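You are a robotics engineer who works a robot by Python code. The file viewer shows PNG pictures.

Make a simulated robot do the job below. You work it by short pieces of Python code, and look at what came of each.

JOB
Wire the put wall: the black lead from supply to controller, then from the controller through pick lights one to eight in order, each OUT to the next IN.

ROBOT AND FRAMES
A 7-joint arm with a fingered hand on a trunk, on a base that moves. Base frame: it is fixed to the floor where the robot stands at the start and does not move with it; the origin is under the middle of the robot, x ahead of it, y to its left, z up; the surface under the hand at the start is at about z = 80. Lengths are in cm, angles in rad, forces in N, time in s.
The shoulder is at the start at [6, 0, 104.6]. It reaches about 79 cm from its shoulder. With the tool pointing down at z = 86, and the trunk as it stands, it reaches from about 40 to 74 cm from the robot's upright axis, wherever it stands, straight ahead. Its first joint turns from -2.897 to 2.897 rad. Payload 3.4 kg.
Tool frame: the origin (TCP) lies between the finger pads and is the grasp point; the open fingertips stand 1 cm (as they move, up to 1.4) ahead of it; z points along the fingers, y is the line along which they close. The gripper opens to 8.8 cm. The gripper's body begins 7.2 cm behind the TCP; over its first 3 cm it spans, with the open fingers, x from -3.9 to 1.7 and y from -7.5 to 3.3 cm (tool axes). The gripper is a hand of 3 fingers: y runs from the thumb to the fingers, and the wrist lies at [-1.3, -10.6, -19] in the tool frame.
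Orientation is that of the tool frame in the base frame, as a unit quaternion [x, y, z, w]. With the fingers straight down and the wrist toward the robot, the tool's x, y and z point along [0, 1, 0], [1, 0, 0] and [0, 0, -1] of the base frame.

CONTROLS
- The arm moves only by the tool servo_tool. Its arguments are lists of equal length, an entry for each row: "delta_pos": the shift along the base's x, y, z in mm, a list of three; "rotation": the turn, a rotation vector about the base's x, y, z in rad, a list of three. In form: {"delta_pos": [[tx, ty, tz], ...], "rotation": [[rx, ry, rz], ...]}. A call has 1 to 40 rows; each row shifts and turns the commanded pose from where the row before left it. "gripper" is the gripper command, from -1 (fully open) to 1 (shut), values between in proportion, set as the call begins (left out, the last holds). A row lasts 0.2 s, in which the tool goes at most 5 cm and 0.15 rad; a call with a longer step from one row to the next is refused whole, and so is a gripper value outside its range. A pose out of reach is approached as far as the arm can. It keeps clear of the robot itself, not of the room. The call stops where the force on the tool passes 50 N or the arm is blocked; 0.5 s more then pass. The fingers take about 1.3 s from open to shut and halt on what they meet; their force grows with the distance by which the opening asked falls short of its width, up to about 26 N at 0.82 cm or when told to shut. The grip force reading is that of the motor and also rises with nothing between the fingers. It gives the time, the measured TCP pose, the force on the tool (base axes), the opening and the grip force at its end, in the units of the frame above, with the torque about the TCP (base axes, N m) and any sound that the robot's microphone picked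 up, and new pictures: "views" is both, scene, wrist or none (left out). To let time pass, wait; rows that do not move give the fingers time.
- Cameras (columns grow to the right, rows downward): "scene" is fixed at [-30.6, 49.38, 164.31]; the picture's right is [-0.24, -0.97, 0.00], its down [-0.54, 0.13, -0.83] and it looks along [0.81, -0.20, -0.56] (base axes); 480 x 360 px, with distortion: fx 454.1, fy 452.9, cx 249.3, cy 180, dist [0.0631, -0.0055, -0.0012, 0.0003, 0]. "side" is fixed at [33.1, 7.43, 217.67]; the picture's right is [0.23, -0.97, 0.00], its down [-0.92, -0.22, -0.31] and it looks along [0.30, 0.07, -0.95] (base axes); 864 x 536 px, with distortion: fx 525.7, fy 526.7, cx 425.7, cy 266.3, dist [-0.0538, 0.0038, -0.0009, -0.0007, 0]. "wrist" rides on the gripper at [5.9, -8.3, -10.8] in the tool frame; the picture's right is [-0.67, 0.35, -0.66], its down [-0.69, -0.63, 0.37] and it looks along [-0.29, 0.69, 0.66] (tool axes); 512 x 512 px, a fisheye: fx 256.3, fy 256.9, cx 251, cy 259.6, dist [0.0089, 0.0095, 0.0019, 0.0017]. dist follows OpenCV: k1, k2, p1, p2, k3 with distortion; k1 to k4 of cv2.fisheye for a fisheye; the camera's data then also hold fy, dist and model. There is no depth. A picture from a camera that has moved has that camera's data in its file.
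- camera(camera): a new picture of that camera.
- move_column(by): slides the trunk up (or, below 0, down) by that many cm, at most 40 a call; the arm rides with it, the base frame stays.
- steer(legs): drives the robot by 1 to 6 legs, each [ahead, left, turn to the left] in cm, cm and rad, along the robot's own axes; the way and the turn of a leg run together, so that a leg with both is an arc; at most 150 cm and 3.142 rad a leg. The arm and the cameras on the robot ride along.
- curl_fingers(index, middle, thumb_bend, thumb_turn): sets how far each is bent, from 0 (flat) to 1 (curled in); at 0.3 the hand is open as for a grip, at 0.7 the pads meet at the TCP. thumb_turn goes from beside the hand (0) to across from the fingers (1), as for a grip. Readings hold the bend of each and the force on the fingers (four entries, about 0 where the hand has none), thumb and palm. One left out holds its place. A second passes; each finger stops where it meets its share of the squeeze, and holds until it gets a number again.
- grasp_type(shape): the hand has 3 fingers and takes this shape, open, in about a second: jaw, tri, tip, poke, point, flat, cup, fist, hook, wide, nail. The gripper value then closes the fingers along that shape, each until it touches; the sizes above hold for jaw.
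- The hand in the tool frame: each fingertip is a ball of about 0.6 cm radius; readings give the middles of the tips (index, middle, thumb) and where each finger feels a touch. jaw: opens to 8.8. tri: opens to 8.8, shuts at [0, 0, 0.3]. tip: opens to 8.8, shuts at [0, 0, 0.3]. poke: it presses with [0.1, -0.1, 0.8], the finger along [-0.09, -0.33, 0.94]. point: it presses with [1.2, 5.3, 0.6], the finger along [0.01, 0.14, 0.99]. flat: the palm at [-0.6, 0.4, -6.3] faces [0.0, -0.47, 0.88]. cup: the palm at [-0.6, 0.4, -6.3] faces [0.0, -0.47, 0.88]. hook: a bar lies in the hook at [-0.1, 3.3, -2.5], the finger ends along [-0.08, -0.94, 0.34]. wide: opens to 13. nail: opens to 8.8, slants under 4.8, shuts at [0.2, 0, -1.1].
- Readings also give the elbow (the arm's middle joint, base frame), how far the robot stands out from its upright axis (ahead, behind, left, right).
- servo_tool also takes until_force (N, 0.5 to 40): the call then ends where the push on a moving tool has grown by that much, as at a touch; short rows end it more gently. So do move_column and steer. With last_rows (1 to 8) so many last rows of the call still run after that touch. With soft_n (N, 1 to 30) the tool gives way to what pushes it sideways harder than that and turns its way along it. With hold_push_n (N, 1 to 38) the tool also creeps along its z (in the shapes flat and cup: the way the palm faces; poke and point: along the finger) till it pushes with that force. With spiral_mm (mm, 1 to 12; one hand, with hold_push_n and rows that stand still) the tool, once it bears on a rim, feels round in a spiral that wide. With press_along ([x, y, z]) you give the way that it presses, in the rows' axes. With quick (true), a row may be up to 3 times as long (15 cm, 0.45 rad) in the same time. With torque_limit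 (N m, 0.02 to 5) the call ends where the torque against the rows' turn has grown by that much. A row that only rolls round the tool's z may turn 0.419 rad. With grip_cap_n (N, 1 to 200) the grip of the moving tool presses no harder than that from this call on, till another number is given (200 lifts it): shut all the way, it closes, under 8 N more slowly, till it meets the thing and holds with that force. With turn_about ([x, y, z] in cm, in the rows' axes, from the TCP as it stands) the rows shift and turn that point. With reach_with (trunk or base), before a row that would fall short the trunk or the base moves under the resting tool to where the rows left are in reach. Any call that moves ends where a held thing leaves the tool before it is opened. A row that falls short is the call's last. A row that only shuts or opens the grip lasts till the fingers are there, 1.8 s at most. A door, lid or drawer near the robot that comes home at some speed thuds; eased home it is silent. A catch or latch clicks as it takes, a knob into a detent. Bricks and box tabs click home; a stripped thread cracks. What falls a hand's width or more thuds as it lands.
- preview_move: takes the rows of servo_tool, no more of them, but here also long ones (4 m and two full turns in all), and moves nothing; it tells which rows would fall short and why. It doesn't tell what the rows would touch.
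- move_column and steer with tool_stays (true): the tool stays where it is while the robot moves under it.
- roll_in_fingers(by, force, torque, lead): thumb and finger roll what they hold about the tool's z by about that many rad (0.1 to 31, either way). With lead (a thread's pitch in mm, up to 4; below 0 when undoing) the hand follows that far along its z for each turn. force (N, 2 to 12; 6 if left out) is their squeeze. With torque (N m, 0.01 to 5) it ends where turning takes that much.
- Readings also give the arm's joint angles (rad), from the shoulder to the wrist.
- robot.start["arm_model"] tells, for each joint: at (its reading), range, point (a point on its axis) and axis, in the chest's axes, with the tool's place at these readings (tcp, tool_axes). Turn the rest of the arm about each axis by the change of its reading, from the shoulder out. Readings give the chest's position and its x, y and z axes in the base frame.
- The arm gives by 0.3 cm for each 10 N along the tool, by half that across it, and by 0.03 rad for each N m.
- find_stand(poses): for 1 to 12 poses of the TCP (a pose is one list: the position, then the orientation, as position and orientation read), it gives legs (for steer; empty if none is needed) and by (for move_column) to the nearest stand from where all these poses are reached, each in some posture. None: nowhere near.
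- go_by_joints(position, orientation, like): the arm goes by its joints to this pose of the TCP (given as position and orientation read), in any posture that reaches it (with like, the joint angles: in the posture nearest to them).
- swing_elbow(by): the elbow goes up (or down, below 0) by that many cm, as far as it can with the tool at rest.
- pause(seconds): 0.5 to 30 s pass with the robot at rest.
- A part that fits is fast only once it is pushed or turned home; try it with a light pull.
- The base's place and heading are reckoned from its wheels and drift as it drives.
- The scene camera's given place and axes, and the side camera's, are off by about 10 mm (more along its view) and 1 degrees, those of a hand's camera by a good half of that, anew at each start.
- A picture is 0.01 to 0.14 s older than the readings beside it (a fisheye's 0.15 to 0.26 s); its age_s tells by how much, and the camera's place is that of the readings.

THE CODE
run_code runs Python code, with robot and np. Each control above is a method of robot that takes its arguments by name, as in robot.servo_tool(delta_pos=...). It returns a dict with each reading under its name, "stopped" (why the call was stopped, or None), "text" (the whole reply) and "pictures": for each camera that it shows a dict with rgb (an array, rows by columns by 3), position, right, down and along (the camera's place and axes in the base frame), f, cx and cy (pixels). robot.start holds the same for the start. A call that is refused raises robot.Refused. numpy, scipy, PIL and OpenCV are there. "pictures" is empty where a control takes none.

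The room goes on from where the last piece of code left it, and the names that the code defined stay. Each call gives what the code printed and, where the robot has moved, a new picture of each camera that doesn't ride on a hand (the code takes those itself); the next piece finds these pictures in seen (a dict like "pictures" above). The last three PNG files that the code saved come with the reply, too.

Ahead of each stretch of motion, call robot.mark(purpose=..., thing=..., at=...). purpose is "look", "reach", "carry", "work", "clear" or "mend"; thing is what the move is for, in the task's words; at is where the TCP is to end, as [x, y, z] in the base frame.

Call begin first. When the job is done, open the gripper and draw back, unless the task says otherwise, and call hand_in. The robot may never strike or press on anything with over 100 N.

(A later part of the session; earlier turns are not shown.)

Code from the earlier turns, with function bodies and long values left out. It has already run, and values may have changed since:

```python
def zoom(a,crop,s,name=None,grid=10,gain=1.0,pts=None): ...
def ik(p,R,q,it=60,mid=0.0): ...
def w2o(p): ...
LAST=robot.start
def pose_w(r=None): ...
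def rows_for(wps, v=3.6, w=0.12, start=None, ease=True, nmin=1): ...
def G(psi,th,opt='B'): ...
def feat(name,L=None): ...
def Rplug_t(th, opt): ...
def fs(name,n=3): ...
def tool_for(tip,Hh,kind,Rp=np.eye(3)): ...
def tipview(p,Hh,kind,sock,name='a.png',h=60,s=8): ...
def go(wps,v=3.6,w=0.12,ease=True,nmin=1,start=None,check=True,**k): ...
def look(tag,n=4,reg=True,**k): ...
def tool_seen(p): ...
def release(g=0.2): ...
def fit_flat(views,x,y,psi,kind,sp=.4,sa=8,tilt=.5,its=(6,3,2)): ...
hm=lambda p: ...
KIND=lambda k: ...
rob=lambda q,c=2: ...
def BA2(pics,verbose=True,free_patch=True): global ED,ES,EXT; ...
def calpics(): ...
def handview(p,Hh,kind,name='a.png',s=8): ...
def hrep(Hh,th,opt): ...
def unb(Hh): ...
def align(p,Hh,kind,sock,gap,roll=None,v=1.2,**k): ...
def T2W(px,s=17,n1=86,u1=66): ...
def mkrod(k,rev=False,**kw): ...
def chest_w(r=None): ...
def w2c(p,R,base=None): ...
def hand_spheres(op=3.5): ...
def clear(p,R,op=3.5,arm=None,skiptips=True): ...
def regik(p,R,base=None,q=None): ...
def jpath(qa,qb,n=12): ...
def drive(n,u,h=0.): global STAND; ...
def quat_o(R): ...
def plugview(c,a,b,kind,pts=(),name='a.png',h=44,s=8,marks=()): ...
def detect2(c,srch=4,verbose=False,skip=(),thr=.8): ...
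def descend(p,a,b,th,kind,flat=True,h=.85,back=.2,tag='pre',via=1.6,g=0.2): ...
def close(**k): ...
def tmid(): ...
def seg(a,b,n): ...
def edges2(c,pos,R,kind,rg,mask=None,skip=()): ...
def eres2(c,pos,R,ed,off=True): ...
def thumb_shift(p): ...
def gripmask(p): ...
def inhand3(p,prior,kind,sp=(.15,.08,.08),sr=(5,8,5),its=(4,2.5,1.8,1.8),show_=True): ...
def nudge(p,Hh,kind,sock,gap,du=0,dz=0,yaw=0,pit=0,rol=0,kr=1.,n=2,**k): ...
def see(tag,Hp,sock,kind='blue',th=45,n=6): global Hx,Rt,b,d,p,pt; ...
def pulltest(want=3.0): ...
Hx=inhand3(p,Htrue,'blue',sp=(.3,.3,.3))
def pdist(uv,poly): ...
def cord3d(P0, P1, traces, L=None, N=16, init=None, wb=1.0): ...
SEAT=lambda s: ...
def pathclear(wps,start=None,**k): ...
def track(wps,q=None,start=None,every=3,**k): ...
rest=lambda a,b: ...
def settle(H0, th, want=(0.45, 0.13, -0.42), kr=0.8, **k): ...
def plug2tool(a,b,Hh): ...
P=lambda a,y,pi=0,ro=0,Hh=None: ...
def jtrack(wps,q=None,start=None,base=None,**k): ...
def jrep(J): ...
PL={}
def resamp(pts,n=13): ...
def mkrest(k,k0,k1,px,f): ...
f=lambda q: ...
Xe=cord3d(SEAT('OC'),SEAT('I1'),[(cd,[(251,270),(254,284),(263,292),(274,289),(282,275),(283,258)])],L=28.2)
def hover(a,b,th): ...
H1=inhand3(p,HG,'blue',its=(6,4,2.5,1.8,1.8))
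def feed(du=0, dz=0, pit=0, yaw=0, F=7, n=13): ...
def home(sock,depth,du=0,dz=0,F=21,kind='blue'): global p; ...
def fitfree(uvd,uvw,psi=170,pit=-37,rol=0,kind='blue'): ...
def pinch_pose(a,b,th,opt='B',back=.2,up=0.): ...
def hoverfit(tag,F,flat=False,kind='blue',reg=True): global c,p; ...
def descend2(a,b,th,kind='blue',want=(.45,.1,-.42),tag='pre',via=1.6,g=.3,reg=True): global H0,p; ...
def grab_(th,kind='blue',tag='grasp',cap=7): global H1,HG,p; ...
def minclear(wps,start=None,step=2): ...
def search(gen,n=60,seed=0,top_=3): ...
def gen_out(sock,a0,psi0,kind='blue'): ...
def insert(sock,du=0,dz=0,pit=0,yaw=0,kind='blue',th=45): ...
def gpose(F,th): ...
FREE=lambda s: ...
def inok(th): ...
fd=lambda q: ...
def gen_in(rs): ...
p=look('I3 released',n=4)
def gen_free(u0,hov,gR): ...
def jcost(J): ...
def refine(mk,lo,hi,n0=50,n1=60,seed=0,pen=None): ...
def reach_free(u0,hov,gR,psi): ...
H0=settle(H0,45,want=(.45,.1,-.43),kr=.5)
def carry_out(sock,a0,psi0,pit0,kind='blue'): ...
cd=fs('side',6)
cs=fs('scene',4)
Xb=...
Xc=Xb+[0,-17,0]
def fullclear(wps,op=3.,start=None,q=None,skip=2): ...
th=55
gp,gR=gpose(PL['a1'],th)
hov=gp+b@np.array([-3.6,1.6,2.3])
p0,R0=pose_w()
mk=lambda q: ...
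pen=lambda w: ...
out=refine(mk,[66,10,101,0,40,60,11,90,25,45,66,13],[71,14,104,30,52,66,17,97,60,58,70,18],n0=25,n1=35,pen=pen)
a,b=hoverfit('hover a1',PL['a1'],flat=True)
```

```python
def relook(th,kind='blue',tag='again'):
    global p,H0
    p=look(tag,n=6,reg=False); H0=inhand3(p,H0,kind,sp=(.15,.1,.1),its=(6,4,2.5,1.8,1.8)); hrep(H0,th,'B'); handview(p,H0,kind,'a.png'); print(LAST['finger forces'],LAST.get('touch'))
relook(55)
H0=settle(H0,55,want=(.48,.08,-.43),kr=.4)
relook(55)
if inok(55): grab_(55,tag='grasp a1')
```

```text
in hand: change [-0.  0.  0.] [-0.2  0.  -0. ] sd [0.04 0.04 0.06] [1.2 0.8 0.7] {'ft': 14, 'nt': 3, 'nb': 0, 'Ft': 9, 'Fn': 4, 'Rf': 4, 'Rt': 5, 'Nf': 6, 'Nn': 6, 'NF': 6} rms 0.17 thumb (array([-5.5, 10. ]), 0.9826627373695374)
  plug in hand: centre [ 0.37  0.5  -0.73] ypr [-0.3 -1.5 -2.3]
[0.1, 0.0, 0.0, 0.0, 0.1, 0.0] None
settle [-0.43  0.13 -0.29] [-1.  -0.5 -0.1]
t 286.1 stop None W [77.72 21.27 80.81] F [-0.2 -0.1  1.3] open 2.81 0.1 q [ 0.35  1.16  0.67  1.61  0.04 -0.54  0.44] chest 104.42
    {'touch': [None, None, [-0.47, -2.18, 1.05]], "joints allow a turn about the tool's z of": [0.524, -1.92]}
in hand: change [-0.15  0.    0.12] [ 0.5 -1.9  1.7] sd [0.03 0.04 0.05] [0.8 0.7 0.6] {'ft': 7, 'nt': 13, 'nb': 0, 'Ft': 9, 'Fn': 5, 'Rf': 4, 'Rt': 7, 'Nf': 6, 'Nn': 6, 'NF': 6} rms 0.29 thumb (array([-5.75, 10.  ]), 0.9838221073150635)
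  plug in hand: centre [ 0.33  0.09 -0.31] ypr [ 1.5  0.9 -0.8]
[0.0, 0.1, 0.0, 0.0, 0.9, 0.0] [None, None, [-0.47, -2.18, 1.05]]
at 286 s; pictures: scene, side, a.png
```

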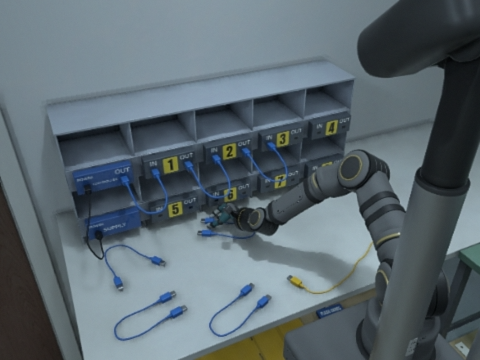

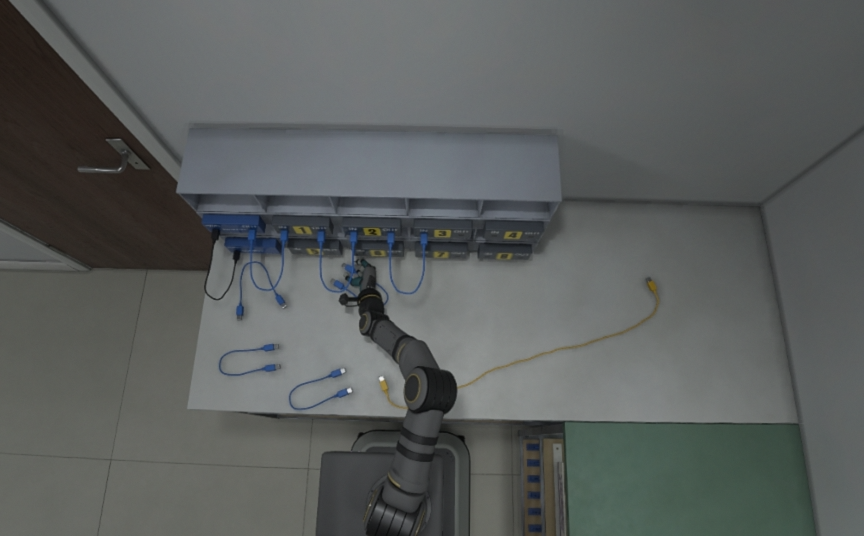

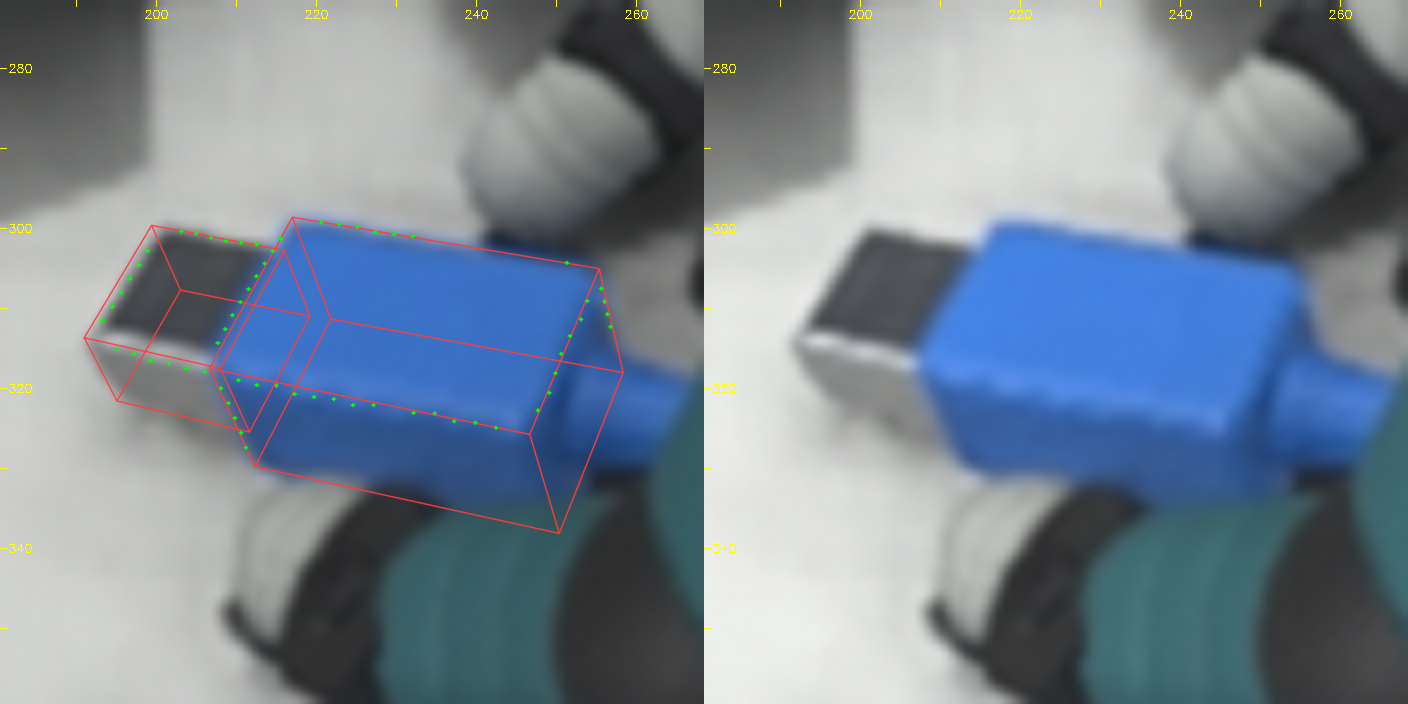

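```python
H0=settle(H0,55,want=(.43,.09,-.42),kr=0)
grab_(55,tag='grasp a1')
A1=a.copy()
way=[(A1+[-2.5,-3.5,1.5],58),([68,9,84],50),([62,0,90],30),([61,-8,101],10),([62.5,-12,108.2],-5),([68.5,-13.4,105.3],-3),([74,-15.4,101.3],0),([79.4,-15.7,100.3],0)]
for mu in (.3,.7):
    rd=mkrod('a',mu=mu); rd.path([(rd.c0,rd.psi0)]+way); print()
wps=[P(x,y) for x,y in way[:-1]]+[tool_for(feat('I4')-[1.2,0,0],H1,'blue')]
jrep(jtrack(wps)); print(fullclear(wps,op=1.6))
```

```text
settle [-0.05 -0.09  0.11] [ 0. -0.  0.]
t 286.7 stop None W [77.67 21.25 80.85] F [ 0.3 -0.2  0.8] open 2.81 0.1 q [ 0.35  1.16  0.67  1.61  0.04 -0.54  0.44] chest 104.42
    {'touch': [None, None, [-0.41, -2.2, 0.87]], "joints allow a turn about the tool's z of": [0.524, -1.92]}
t 288.4 stop None W [77.68 21.38 80.94] F [ 0.9 -0.8  0.6] open 1.46 3.0 q [ 0.35  1.16  0.67  1.62  0.04 -0.54  0.44] chest 104.42
    {'mean force': [0.06, -0.01, 0.49], 'touch': [[-0.01, 0.78, 0.32], None, [0.03, -0.89, 0.3]], "joints allow a turn about the tool's z of": [0.524, -1.92]}
tips [[-0.06, 1.26, 0.33], [-0.69, -0.21, -4.48], [0.02, -1.3, 0.2]] forces [2.6, 0.0, 0.0, 0.1, 2.8, 0.1]
in hand: change [ 0.   -0.08  0.16] [-0.   0.5  0.5] sd [0.03 0.04 0.05] [0.9 0.7 0.8] {'ft': 6, 'nt': 7, 'nb': 0, 'Ft': 9, 'Fn': 5, 'Rf': 2, 'Rt': 6, 'Nf': 6, 'Nn': 6, 'NF': 6} rms 0.28 thumb (array([-1.25,  0.5 ]), 0.9911851286888123)
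  plug in hand: centre [ 0.43  0.03 -0.26] ypr [ 2.   0.4 -0.9]
  held [75.306 18.344 82.176] 58 free [73.1 24.2 80.7] ypr [49.  0. -0.] N 1.05
  held [68.  9. 84.] 50 free [67.  16.2 80.7] ypr [41.  0. -0.] N 1.0
  held [62.  0. 90.] 30 free [61.2  8.9 80.7] ypr [41. -4. -1.] N 0.81
  held [ 61.  -8. 101.] 10 free [56.5  0.5 82.1] ypr [ 60. -40. -54.] N 0.55
  held [ 62.5 -12.  108.2] -5 free [ 55.9 -10.2  83.2] ypr [ 65. -86. -73.] N 0.01
  held [ 68.5 -13.4 105.3] -3 free [ 57.8 -10.9  82.6] ypr [126. -79.   2.] N 0.4
  held [ 74.  -15.4 101.3] 0 free [ 58.7 -11.7  82.3] ypr [133. -55.   0.] N 0.69
  held [ 79.4 -15.7 100.3] 0 free [ 61.3 -11.8  82. ] ypr [149. -41.  -0.] N 0.62

  held [75.306 18.344 82.176] 58 free [73.1 24.4 80.7] ypr [56.  0. -0.] N 1.05
  held [68.  9. 84.] 50 free [71.1 21.9 80.7] ypr [41.  0. -0.] N 0.99
  held [62.  0. 90.] 30 free [63.8 12.7 80.7] ypr [43. -1. -1.] N 0.76
  held [ 61.  -8. 101.] 10 free [57.8  2.7 82. ] ypr [ 62. -36. -59.] N 0.44
  held [ 62.5 -12.  108.2] -5 free [ 55.9 -10.   83.2] ypr [ 66. -86. -72.] N 0.01
  held [ 68.5 -13.4 105.3] -3 free [ 57.6 -10.9  82.6] ypr [128. -78.   2.] N 0.4
  held [ 74.  -15.4 101.3] 0 free [ 58.4 -11.7  82.3] ypr [135. -54.   1.] N 0.67
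  held [ 79.4 -15.7 100.3] 0 free [ 60.  -11.7  81.9] ypr [157. -38.  -0.] N 0.48

n 21 len 5.65 vmax 0.62 lim 0.04 err 0.01 q [ 2.48 -1.1   1.77  1.65  1.45  0.3   0.79] elbow z min 9.0
{'hard': ((2.2, 2, 't'), 2), 'b': ((1.6, 22), 2)}
at 288 s; pictures: scene, side, b.png
```

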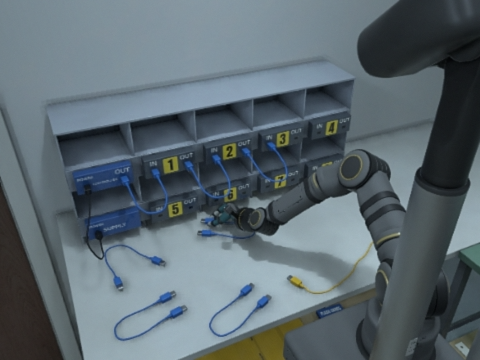

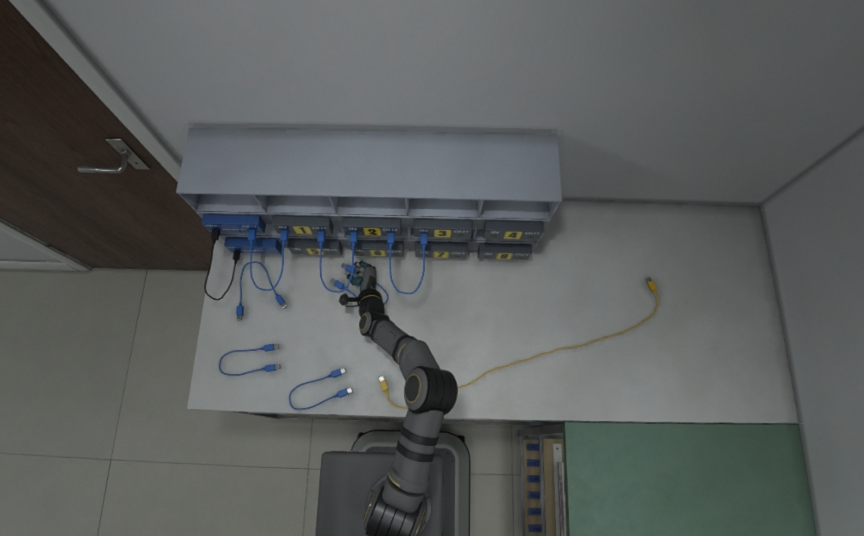

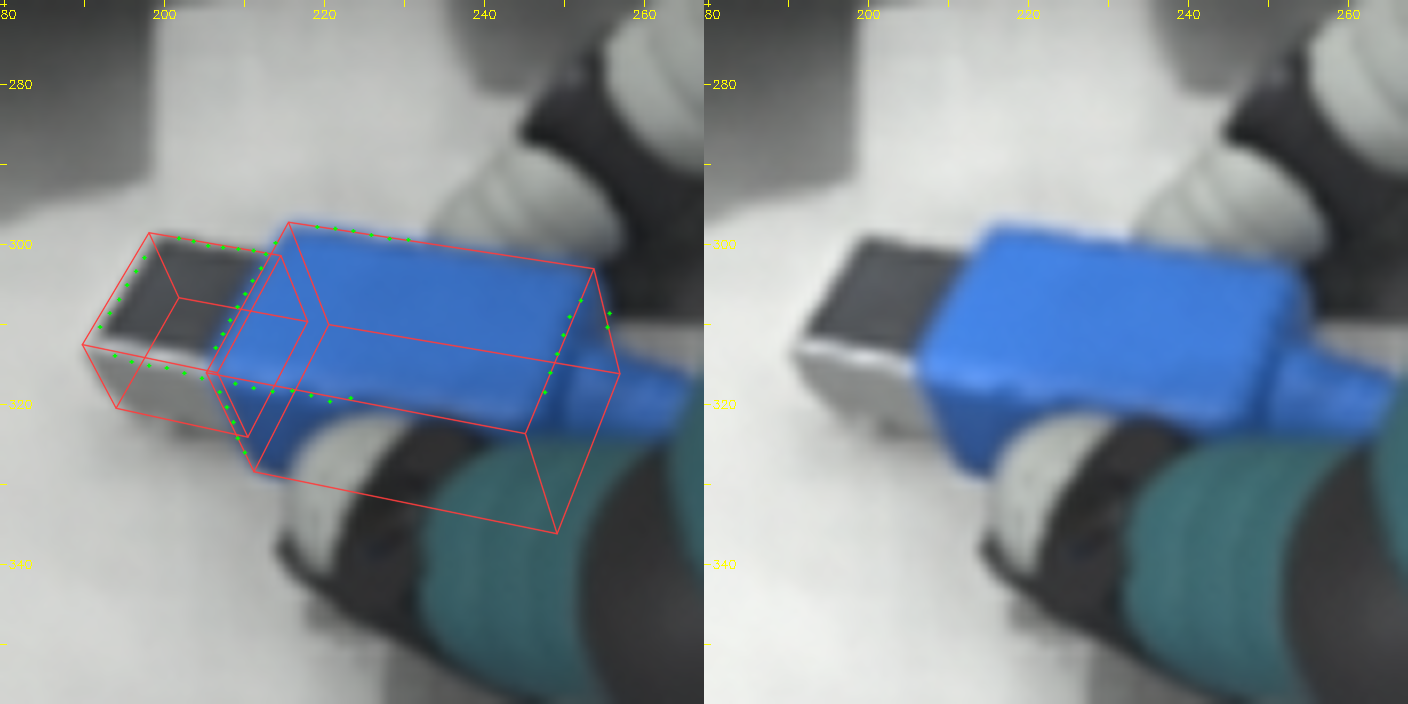

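```python
HG=(Rplug_t(55,'B')@np.array([.43,.07,-.30]),H1[1])
def way_a(q): return [(A1+[-2.5,-3.5,1.2],57),([q[0],q[1],84],q[2]),([q[3],q[4],q[5]],q[6]),([q[7],q[8],q[9]],q[10]),([q[11],q[12],107.6],q[13]),([69.3,(q[12]-15.7)/2+.5,105],q[13]*.5),([74.3,-15.4,101.3],0)]
mk=lambda q:[P(x,y) for x,y in way_a(q)]+[tool_for(feat('I4')-[1.2,0,0],H1,'blue')]
pen=lambda w:sum(max(0,1.5-v[0][0]) for k,v in fullclear(w,op=1.6).items())
out=refine(mk,[66,7,20,61,-4,87,0,61,-11,97,-20,62,-13.5,-25],[71,13,52,67,3,92,35,66,-5,102,15,65,-11,0],n0=30,n1=50,pen=pen); print(fullclear(out[0][1],op=1.6)); print(out[0][3]['Q'][::3].round(2))
for mu in (.3,.7):
    rd=mkrod('a',mu=mu); rd.path([(rd.c0,rd.psi0)]+way_a(out[0][2])+[([79.4,-15.7,100.3],0)]); print()
```

```text
4.7 [ 68.  11.  30.  67.   1.  88.   9.  66.  -9. 101. -16.  65. -13. -24.]
n 22 len 3.58 vmax 0.15 lim 0.33 err 0.0 q [ 0.8   0.64  0.74  1.65  1.26 -0.75 -0.12] elbow z min 9.0
    {'hard': 1.9, 'b': 1.8}
4.75 [ 68.  12.  34.  67.   0.  88.  11.  65.  -9. 101. -16.  64. -12. -25.]
n 21 len 3.64 vmax 0.18 lim 0.3 err 0.01 q [ 0.8   0.64  0.73  1.65  1.26 -0.75 -0.12] elbow z min 9.0
    {'hard': 1.9, 'b': 1.8}
{'hard': ((1.9, 2, 't'), 2), 'b': ((1.8, 22), 2)}
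[[ 0.35  1.16  0.67  1.62  0.04 -0.54  0.44]
 [ 0.46  0.99  0.68  1.91  0.18 -0.71  0.48]
 [ 0.46  0.86  0.71  2.17  0.52 -1.04  0.53]
 [ 0.58  0.7   0.74  2.23  0.81 -1.1   0.54]
 [ 0.69  0.48  0.81  2.19  1.19 -1.06  0.39]
 [ 0.79  0.27  0.87  2.02  1.61 -1.09  0.08]
 [ 0.86  0.3   0.84  1.91  1.58 -0.96 -0.07]
 [ 0.83  0.59  0.75  1.71  1.26 -0.74 -0.1 ]]
  held [75.306 18.344 81.876] 57 free [73.1 24.2 80.7] ypr [49.  0. -0.] N 1.05
  held [68.411 11.237 84.   ] 29.91226191906723 free [69.  20.  80.7] ypr [29.  0. -0.] N 1.01
  held [67.     0.595 88.184] 8.528523836517437 free [65.2 14.4 80.7] ypr [47. -0. -1.] N 0.85
  held [ 65.964  -9.066 101.165] -16.16915718266143 free [61.9  2.9 82.2] ypr [ 61. -44. -27.] N 0.55
  held [ 64.864 -12.563 107.6  ] -24.45847347939751 free [59.3 -8.2 82.7] ypr [ 53. -85. -64.] N 0.04
  held [ 69.3   -13.631 105.   ] -12.229236739698756 free [59.8 -8.8 82.6] ypr [103. -79.  -2.] N 0.44
  held [ 74.3 -15.4 101.3] 0 free [60.5 -9.7 82.3] ypr [118. -55.  -0.] N 0.67
  held [ 79.4 -15.7 100.3] 0 free [ 62.3 -10.   82. ] ypr [139. -42.  -1.] N 0.61

  held [75.306 18.344 81.876] 57 free [73.1 24.4 80.7] ypr [55.  0. -0.] N 1.06
  held [68.411 11.237 84.   ] 29.91226191906723 free [73.  23.8 80.7] ypr [33.  0. -0.] N 1.0
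  held [67.     0.595 88.184] 8.528523836517437 free [68.4 17.8 80.7] ypr [49. -0. -1.] N 0.8
  held [ 65.964  -9.066 101.165] -16.16915718266143 free [63.1  4.7 82.1] ypr [ 63. -41. -29.] N 0.43
  held [ 64.864 -12.563 107.6  ] -24.45847347939751 free [59.5 -7.8 82.7] ypr [ 56. -83. -61.] N 0.03
  held [ 69.3   -13.631 105.   ] -12.229236739698756 free [59.9 -8.3 82.6] ypr [103. -77.  -2.] N 0.42
  held [ 74.3 -15.4 101.3] 0 free [60.5 -9.2 82.3] ypr [117. -53.  -0.] N 0.64
  held [ 79.4 -15.7 100.3] 0 free [61.5 -9.3 81.9] ypr [143. -39.  -0.] N 0.52
at 288 s; pictures: none, as the robot has not moved
```

```python
close(grip_cap_n=13.5)
tips=np.array(LAST['fingertips'])
if LAST['finger forces'][0]>8 and abs(tips[0,0]-tips[2,0])<.4:
    wps=out[0][1]
    robot.mark(purpose='carry',thing='fourth blue lead to pick light 4 IN',at=w2o(wps[-1][0]).tolist())
    go(wps,v=2.3)
    see('pre I4',H1,'I4',th=55)
    _=handview(p,Hx,'blue','b.png')
```

```text
t 289.1 stop None W [77.67 21.4  80.93] F [ 0.4 -0.7  0. ] open 1.46 6.5 q [ 0.35  1.16  0.67  1.62  0.04 -0.54  0.44] chest 104.42
    {'mean force': [-0.19, -0.03, 0.1], 'touch': [[0.0, 0.79, 0.23], None, [-0.03, -0.8, 0.27]], "joints allow a turn about the tool's z of": [0.524, -1.92]}
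tips [[-0.06, 1.26, 0.33], [-0.63, -0.17, -4.84], [0.02, -1.3, 0.2]] forces [4.8, 0.0, 0.0, 0.0, 4.7, 0.1]
at 289 s; pictures: scene, side
```

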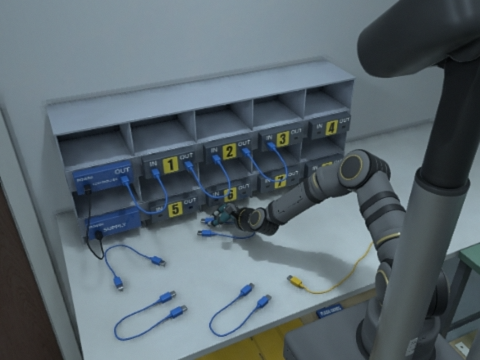

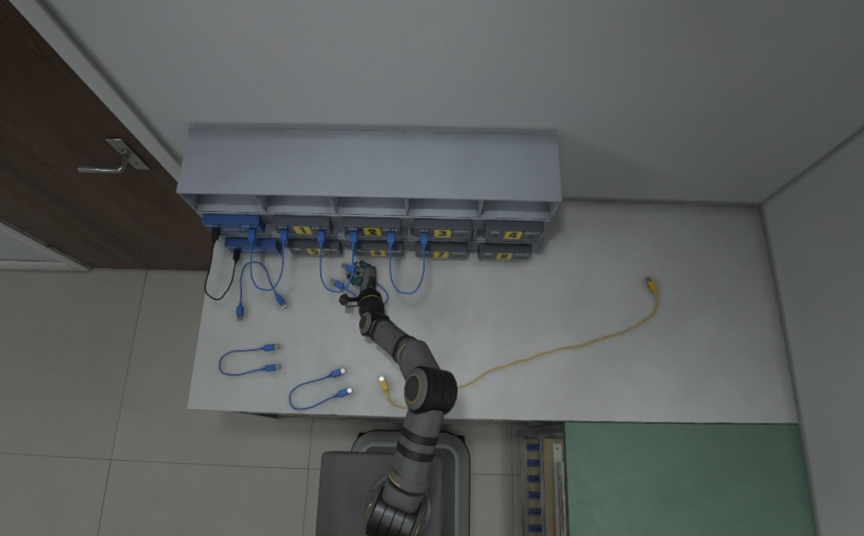

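```python
wps=out[0][1]
robot.mark(purpose='carry',thing='fourth blue lead to pick light 4 IN',at=w2o(wps[-1][0]).tolist())
go(wps,v=2.3,grip_cap_n=24)
see('pre I4',H1,'I4',th=55)
_=handview(p,Hx,'blue','b.png')
```

```text
t 295.7 stop None W [ 76.6  -15.7  100.68] F [-0.4 -0.   0.1] open 1.21 11.0 q [ 0.79  0.64  0.73  1.64  1.27 -0.76 -0.13] chest 104.33
    {'touch': [[0.08, 0.85, 0.36], None, [-0.02, -0.87, 0.15]], "joints allow a turn about the tool's z of": [4.887, -6.283]}
   err [ 0.   -0.    0.15] [-0.15  0.14 -0.47]
stand 4 [0.201 0.082 1.07 ] change [-0.001 -0.037  0.05 ] sd [0.001 0.047 0.089] cost 65.7
   pre I4 [ 0.137  0.017 -0.044  0.001 -0.001 -0.001] {'o3': 0.2, 'O3': 0.5, 'L4': 0.1, 'i4': 0.5, 'o4': 0.2, 'I4': 0.5, 'O4': 0.4, 'o7': 0.3, 'O7': 0.2, 'i8': 0.3, 'I8': 0.7}
in hand: change [ 0.05 -0.07  0.09] [ 0.5 -7.9 -0.3] sd [0.03 0.03 0.04] [1.1 0.9 0.9] {'ft': 6, 'nt': 5, 'nb': 1, 'Ft': 9, 'Fn': 5, 'Rf': 4, 'Rt': 5, 'Nf': 0, 'Nn': 6, 'NF': 4} rms 0.22 thumb (array([-1. , -0.5]), 0.9824954867362976)
  plug in hand: centre [ 0.48  0.   -0.21] ypr [ 1.8  8.3 -0.4]
tip - socket [-1.28 -0.04  0.39] plug ypr [-0.8  7.9  0.4] | tool seen - read [-0.15  0.03 -0.15]
[[0.09, 1.08, 0.32], [-0.71, -0.19, -4.95], [-0.05, -1.19, 0.22]] [9.1, 0.1, 0.0, 0.0, 9.1, 0.0]
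at 297 s; pictures: scene, side, a.png, b.png
```

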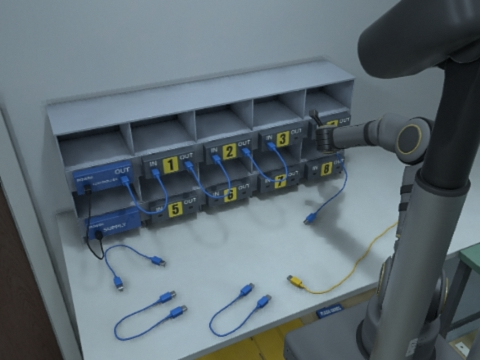

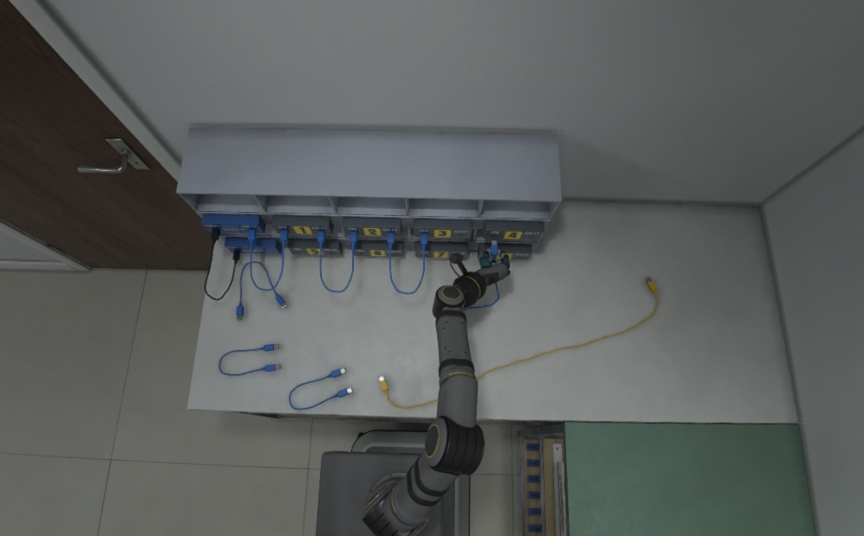

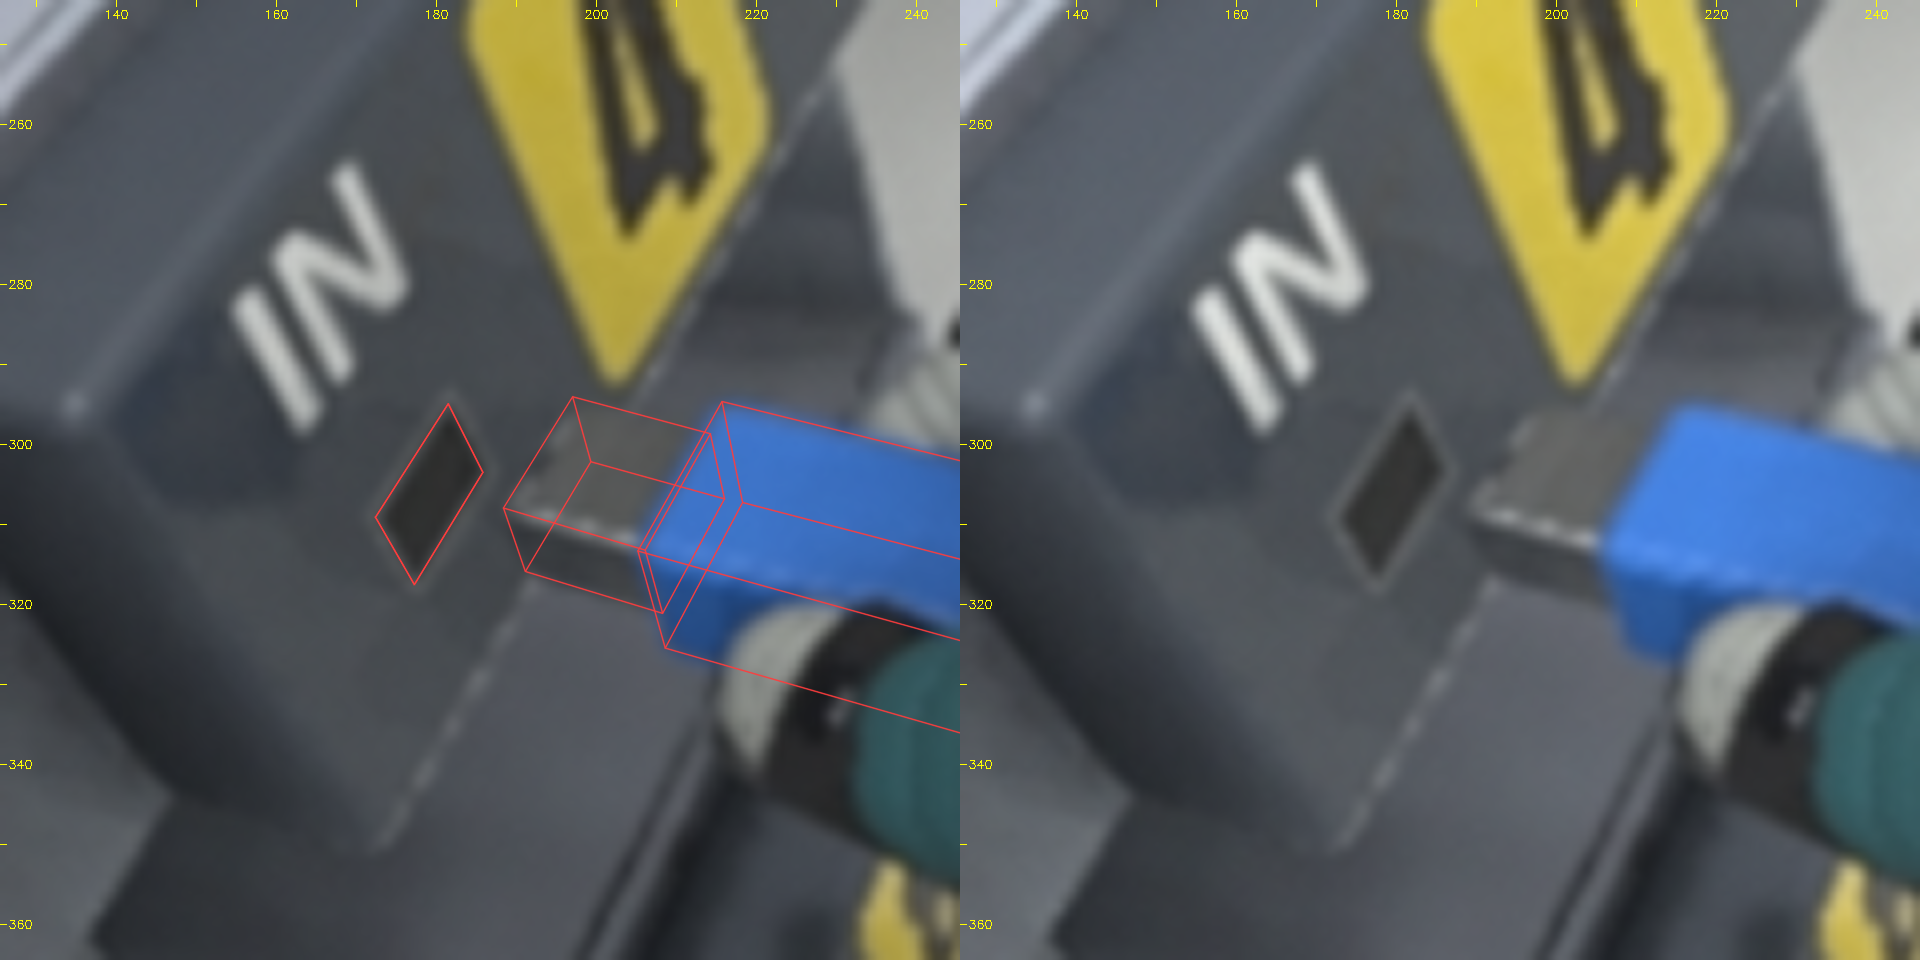

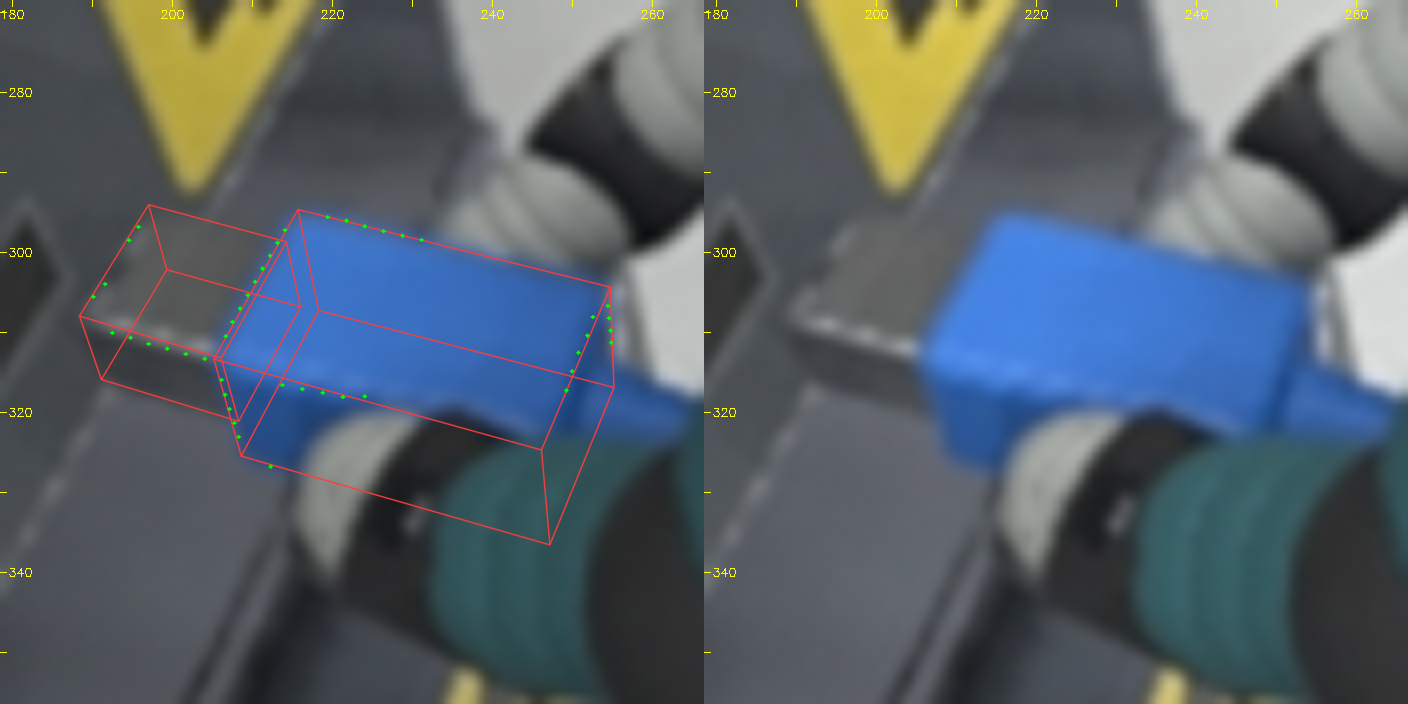

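```python
robot.mark(purpose='work',thing='fourth blue lead plug into pick light 4 IN',at=w2o(tool_for(feat('I4')+[1.2,0,0],Hx,'blue')[0]).tolist())
Hp=Hx
nudge(p,Hx,'blue','I4',.32,du=-.05,dz=-.05,yaw=-1,n=3,grip_cap_n=20)
see('I4 gap',Hx,'I4',th=55); print('with the earlier in-hand pose'); _=tipview(p,Hp,'blue','I4',name=None)
```

```text
nudge [ 0.97  0.   -0.03] [-0.2  7.9 -0.2]
t 297.7 stop None W [ 77.51 -15.67 100.67] F [-0.4 -0.2 -0.4] open 1.39 9.2 q [ 0.75  0.7   0.75  1.49  1.49 -0.83 -0.46] chest 104.33
    {'touch': [[0.11, 0.88, 0.34], None, [-0.02, -0.86, 0.14]], "joints allow a turn about the tool's z of": [1.222, -1.745]}
stand 4 [0.201 0.104 1.069] change [ 0.     0.022 -0.001] sd [0.001 0.043 0.088] cost 63.6
   I4 gap [ 0.012  0.02   0.004  0.001 -0.001 -0.002] {'o3': 0.1, 'O3': 0.5, 'L4': 0.2, 'i4': 0.3, 'o4': 0.2, 'O4': 0.2, 'o7': 0.2, 'O7': 0.6, 'i8': 0.1}
in hand: change [ 0.02 -0.04  0.13] [ 0.7 -0.8  1.1] sd [0.02 0.03 0.04] [1.  0.9 0.8] {'ft': 6, 'nt': 5, 'nb': 1, 'Ft': 9, 'Fn': 5, 'Rf': 4, 'Rt': 5, 'Nf': 6, 'Nn': 6, 'NF': 4} rms 0.31 thumb (array([-1.  ,  0.25]), 0.9752473831176758)
  plug in hand: centre [ 0.44  0.03 -0.17] ypr [2.9 9.1 0.2]
tip - socket [-0.34  0.1   0.04] plug ypr [0.4 0.8 0.7] | tool seen - read [-0.    0.07 -0.16]
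[[0.09, 1.08, 0.32], [-0.75, -0.21, -4.85], [0.04, -1.3, 0.21]] [8.0, 0.0, 0.1, 0.0, 8.2, 0.1]
with the earlier in-hand pose
tip - socket [-0.3   0.02 -0.04] plug ypr [-0.7  0.  -0. ] | tool seen - read [-0.    0.07 -0.16]
at 298 s; pictures: scene, side, a.png
```

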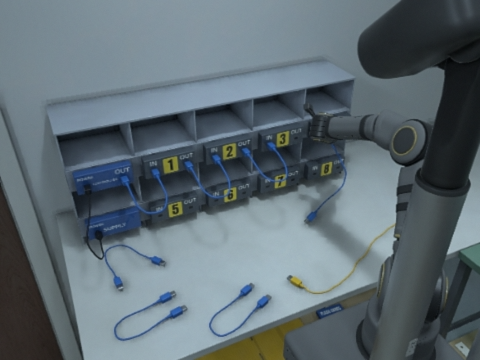

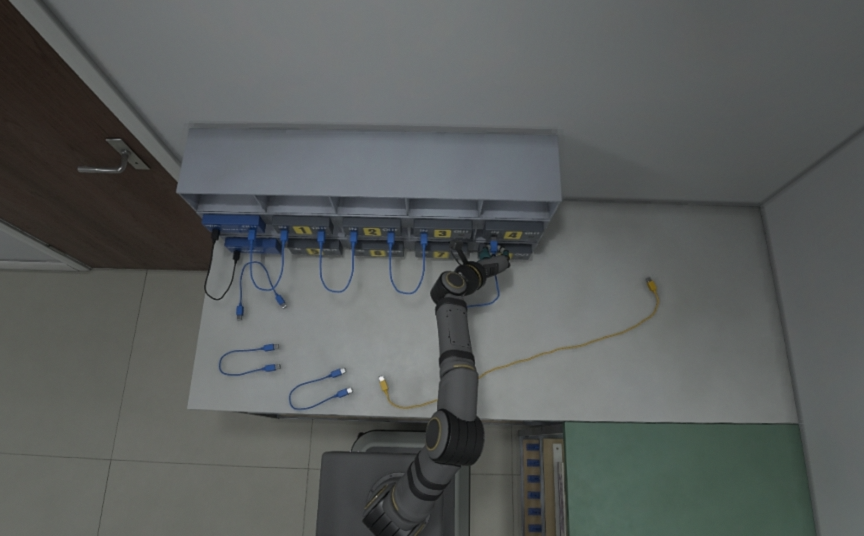

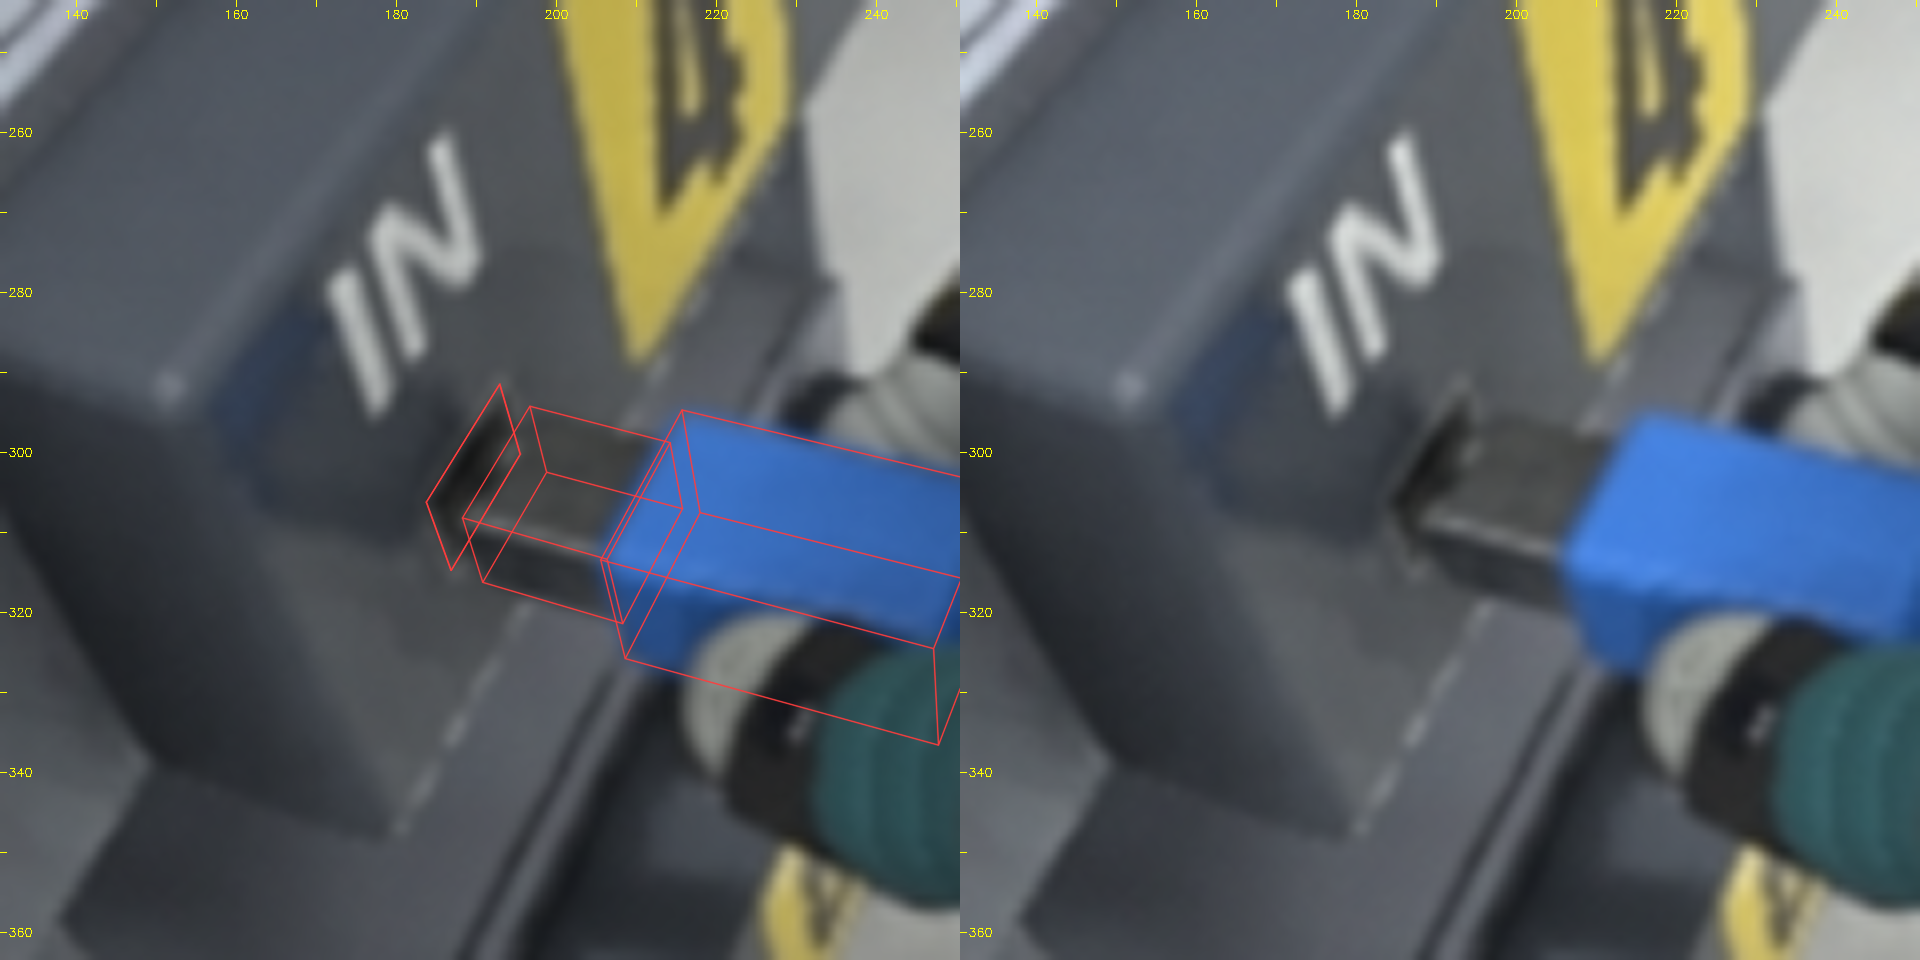

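```python
insert('I4',du=-.1,dz=-.03,th=55)
```

```text
t 301.7 stop stopped in row 15: the force on the tool changed by as much as was asked; the commanded pose now lies on the row's line, as far along as the tool got W [ 78.7  -15.86 100.6 ] F [-2.8  0.9 -1.4] open 1.25 19.6 q [ 0.72  0.74  0.74  1.42  1.5  -0.84 -0.49] chest 104.34
    {'touch': [[-0.03, 0.8, 0.25], None, [-0.05, -0.8, 0.21]], "joints allow a turn about the tool's z of": [1.047, -1.745], 'stopped in row 15': "the force on the tool changed by as much as was asked; the commanded pose now lies on the row's line, as far along as the tool got"}
stand 4 [0.201 0.116 1.073] change [-0.001  0.012  0.004] sd [0.001 0.04  0.088] cost 66.5
   I4 fed [ 0.02   0.084 -0.046  0.001 -0.    -0.002] {'o3': 0.1, 'O3': 0.9, 'L4': 0.1, 'i4': 0.5, 'o4': 0.4, 'O4': 0.6, 'o7': 0.2, 'i8': 0.2, 'I8': 0.7}
in hand: change [-0.1  -0.07  0.08] [-1.8  1.1  1.1] sd [0.02 0.03 0.04] [1.2 0.9 0.9] {'ft': 6, 'nt': 4, 'nb': 0, 'Ft': 9, 'Fn': 5, 'Rf': 4, 'Rt': 5, 'Nf': 2, 'Nn': 3, 'NF': 3} rms 0.2 thumb (array([ 1.  , -0.75]), 0.9745969176292419)
  plug in hand: centre [ 0.32 -0.01 -0.23] ypr [ 4.1  8.  -1.8]
tip - socket [ 0.71 -0.08 -0.04] plug ypr [ 1.6 -0.3 -1.1] | tool seen - read [-0.05  0.01 -0.08]
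[[-0.02, 1.01, 0.33], [-0.62, -0.1, -4.86], [-0.09, -1.23, 0.18]] [17.7, 0.1, 0.0, 0.0, 18.6, 0.1]
t 304.4 stop None W [ 79.62 -15.76 100.8 ] F [-21.8   2.9   1.3] open 1.15 26.0 q [ 0.68  0.79  0.74  1.33  1.51 -0.86 -0.54] chest 104.45
    {'touch': [[-0.03, 0.79, 0.24], None, [-0.42, -0.71, 0.04]], "joints allow a turn about the tool's z of": [0.873, -1.571], 'heard': 'snap'}
t 306.0 stop None W [ 79.27 -15.74 100.57] F [ 2.8 -1.   1.9] open 1.2 18.9 q [ 0.7   0.76  0.74  1.38  1.5  -0.84 -0.51] chest 104.4
    {'mean force': [1.21, 0.44, 1.57], 'touch': [[-0.05, 0.76, 0.26], None, [-0.26, -0.86, 0.18]], "joints allow a turn about the tool's z of": [1.047, -1.571]}
PULL 1.3 [1.3 0.2 1.6] None
t 307.2 stop None W [ 79.23 -15.77 100.52] F [ 3.5 -0.1  2.2] open 1.07 26.0 q [ 0.7   0.76  0.74  1.39  1.5  -0.84 -0.5 ] chest 104.4
    {'mean force': [3.83, 0.54, 1.97], 'touch': [[0.1, 0.78, 0.34], None, [-0.22, -0.81, 0.16]], "joints allow a turn about the tool's z of": [1.047, -1.571]}
PULL 0.11 [ 3.9 -0.2  2. ] None
stand 4 [0.2   0.121 1.081] change [-0.     0.004  0.008] sd [0.001 0.038 0.089] cost 70.2
   I4 home [ 0.083  0.078  0.015  0.001 -0.001 -0.003] {'o3': 0.0, 'O3': 0.7, 'L4': 0.1, 'i4': 0.3, 'o4': 0.3, 'o7': 0.2, 'i8': 0.2, 'I8': 1.5}
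at 307 s; pictures: scene, side, b.png, a.png
```

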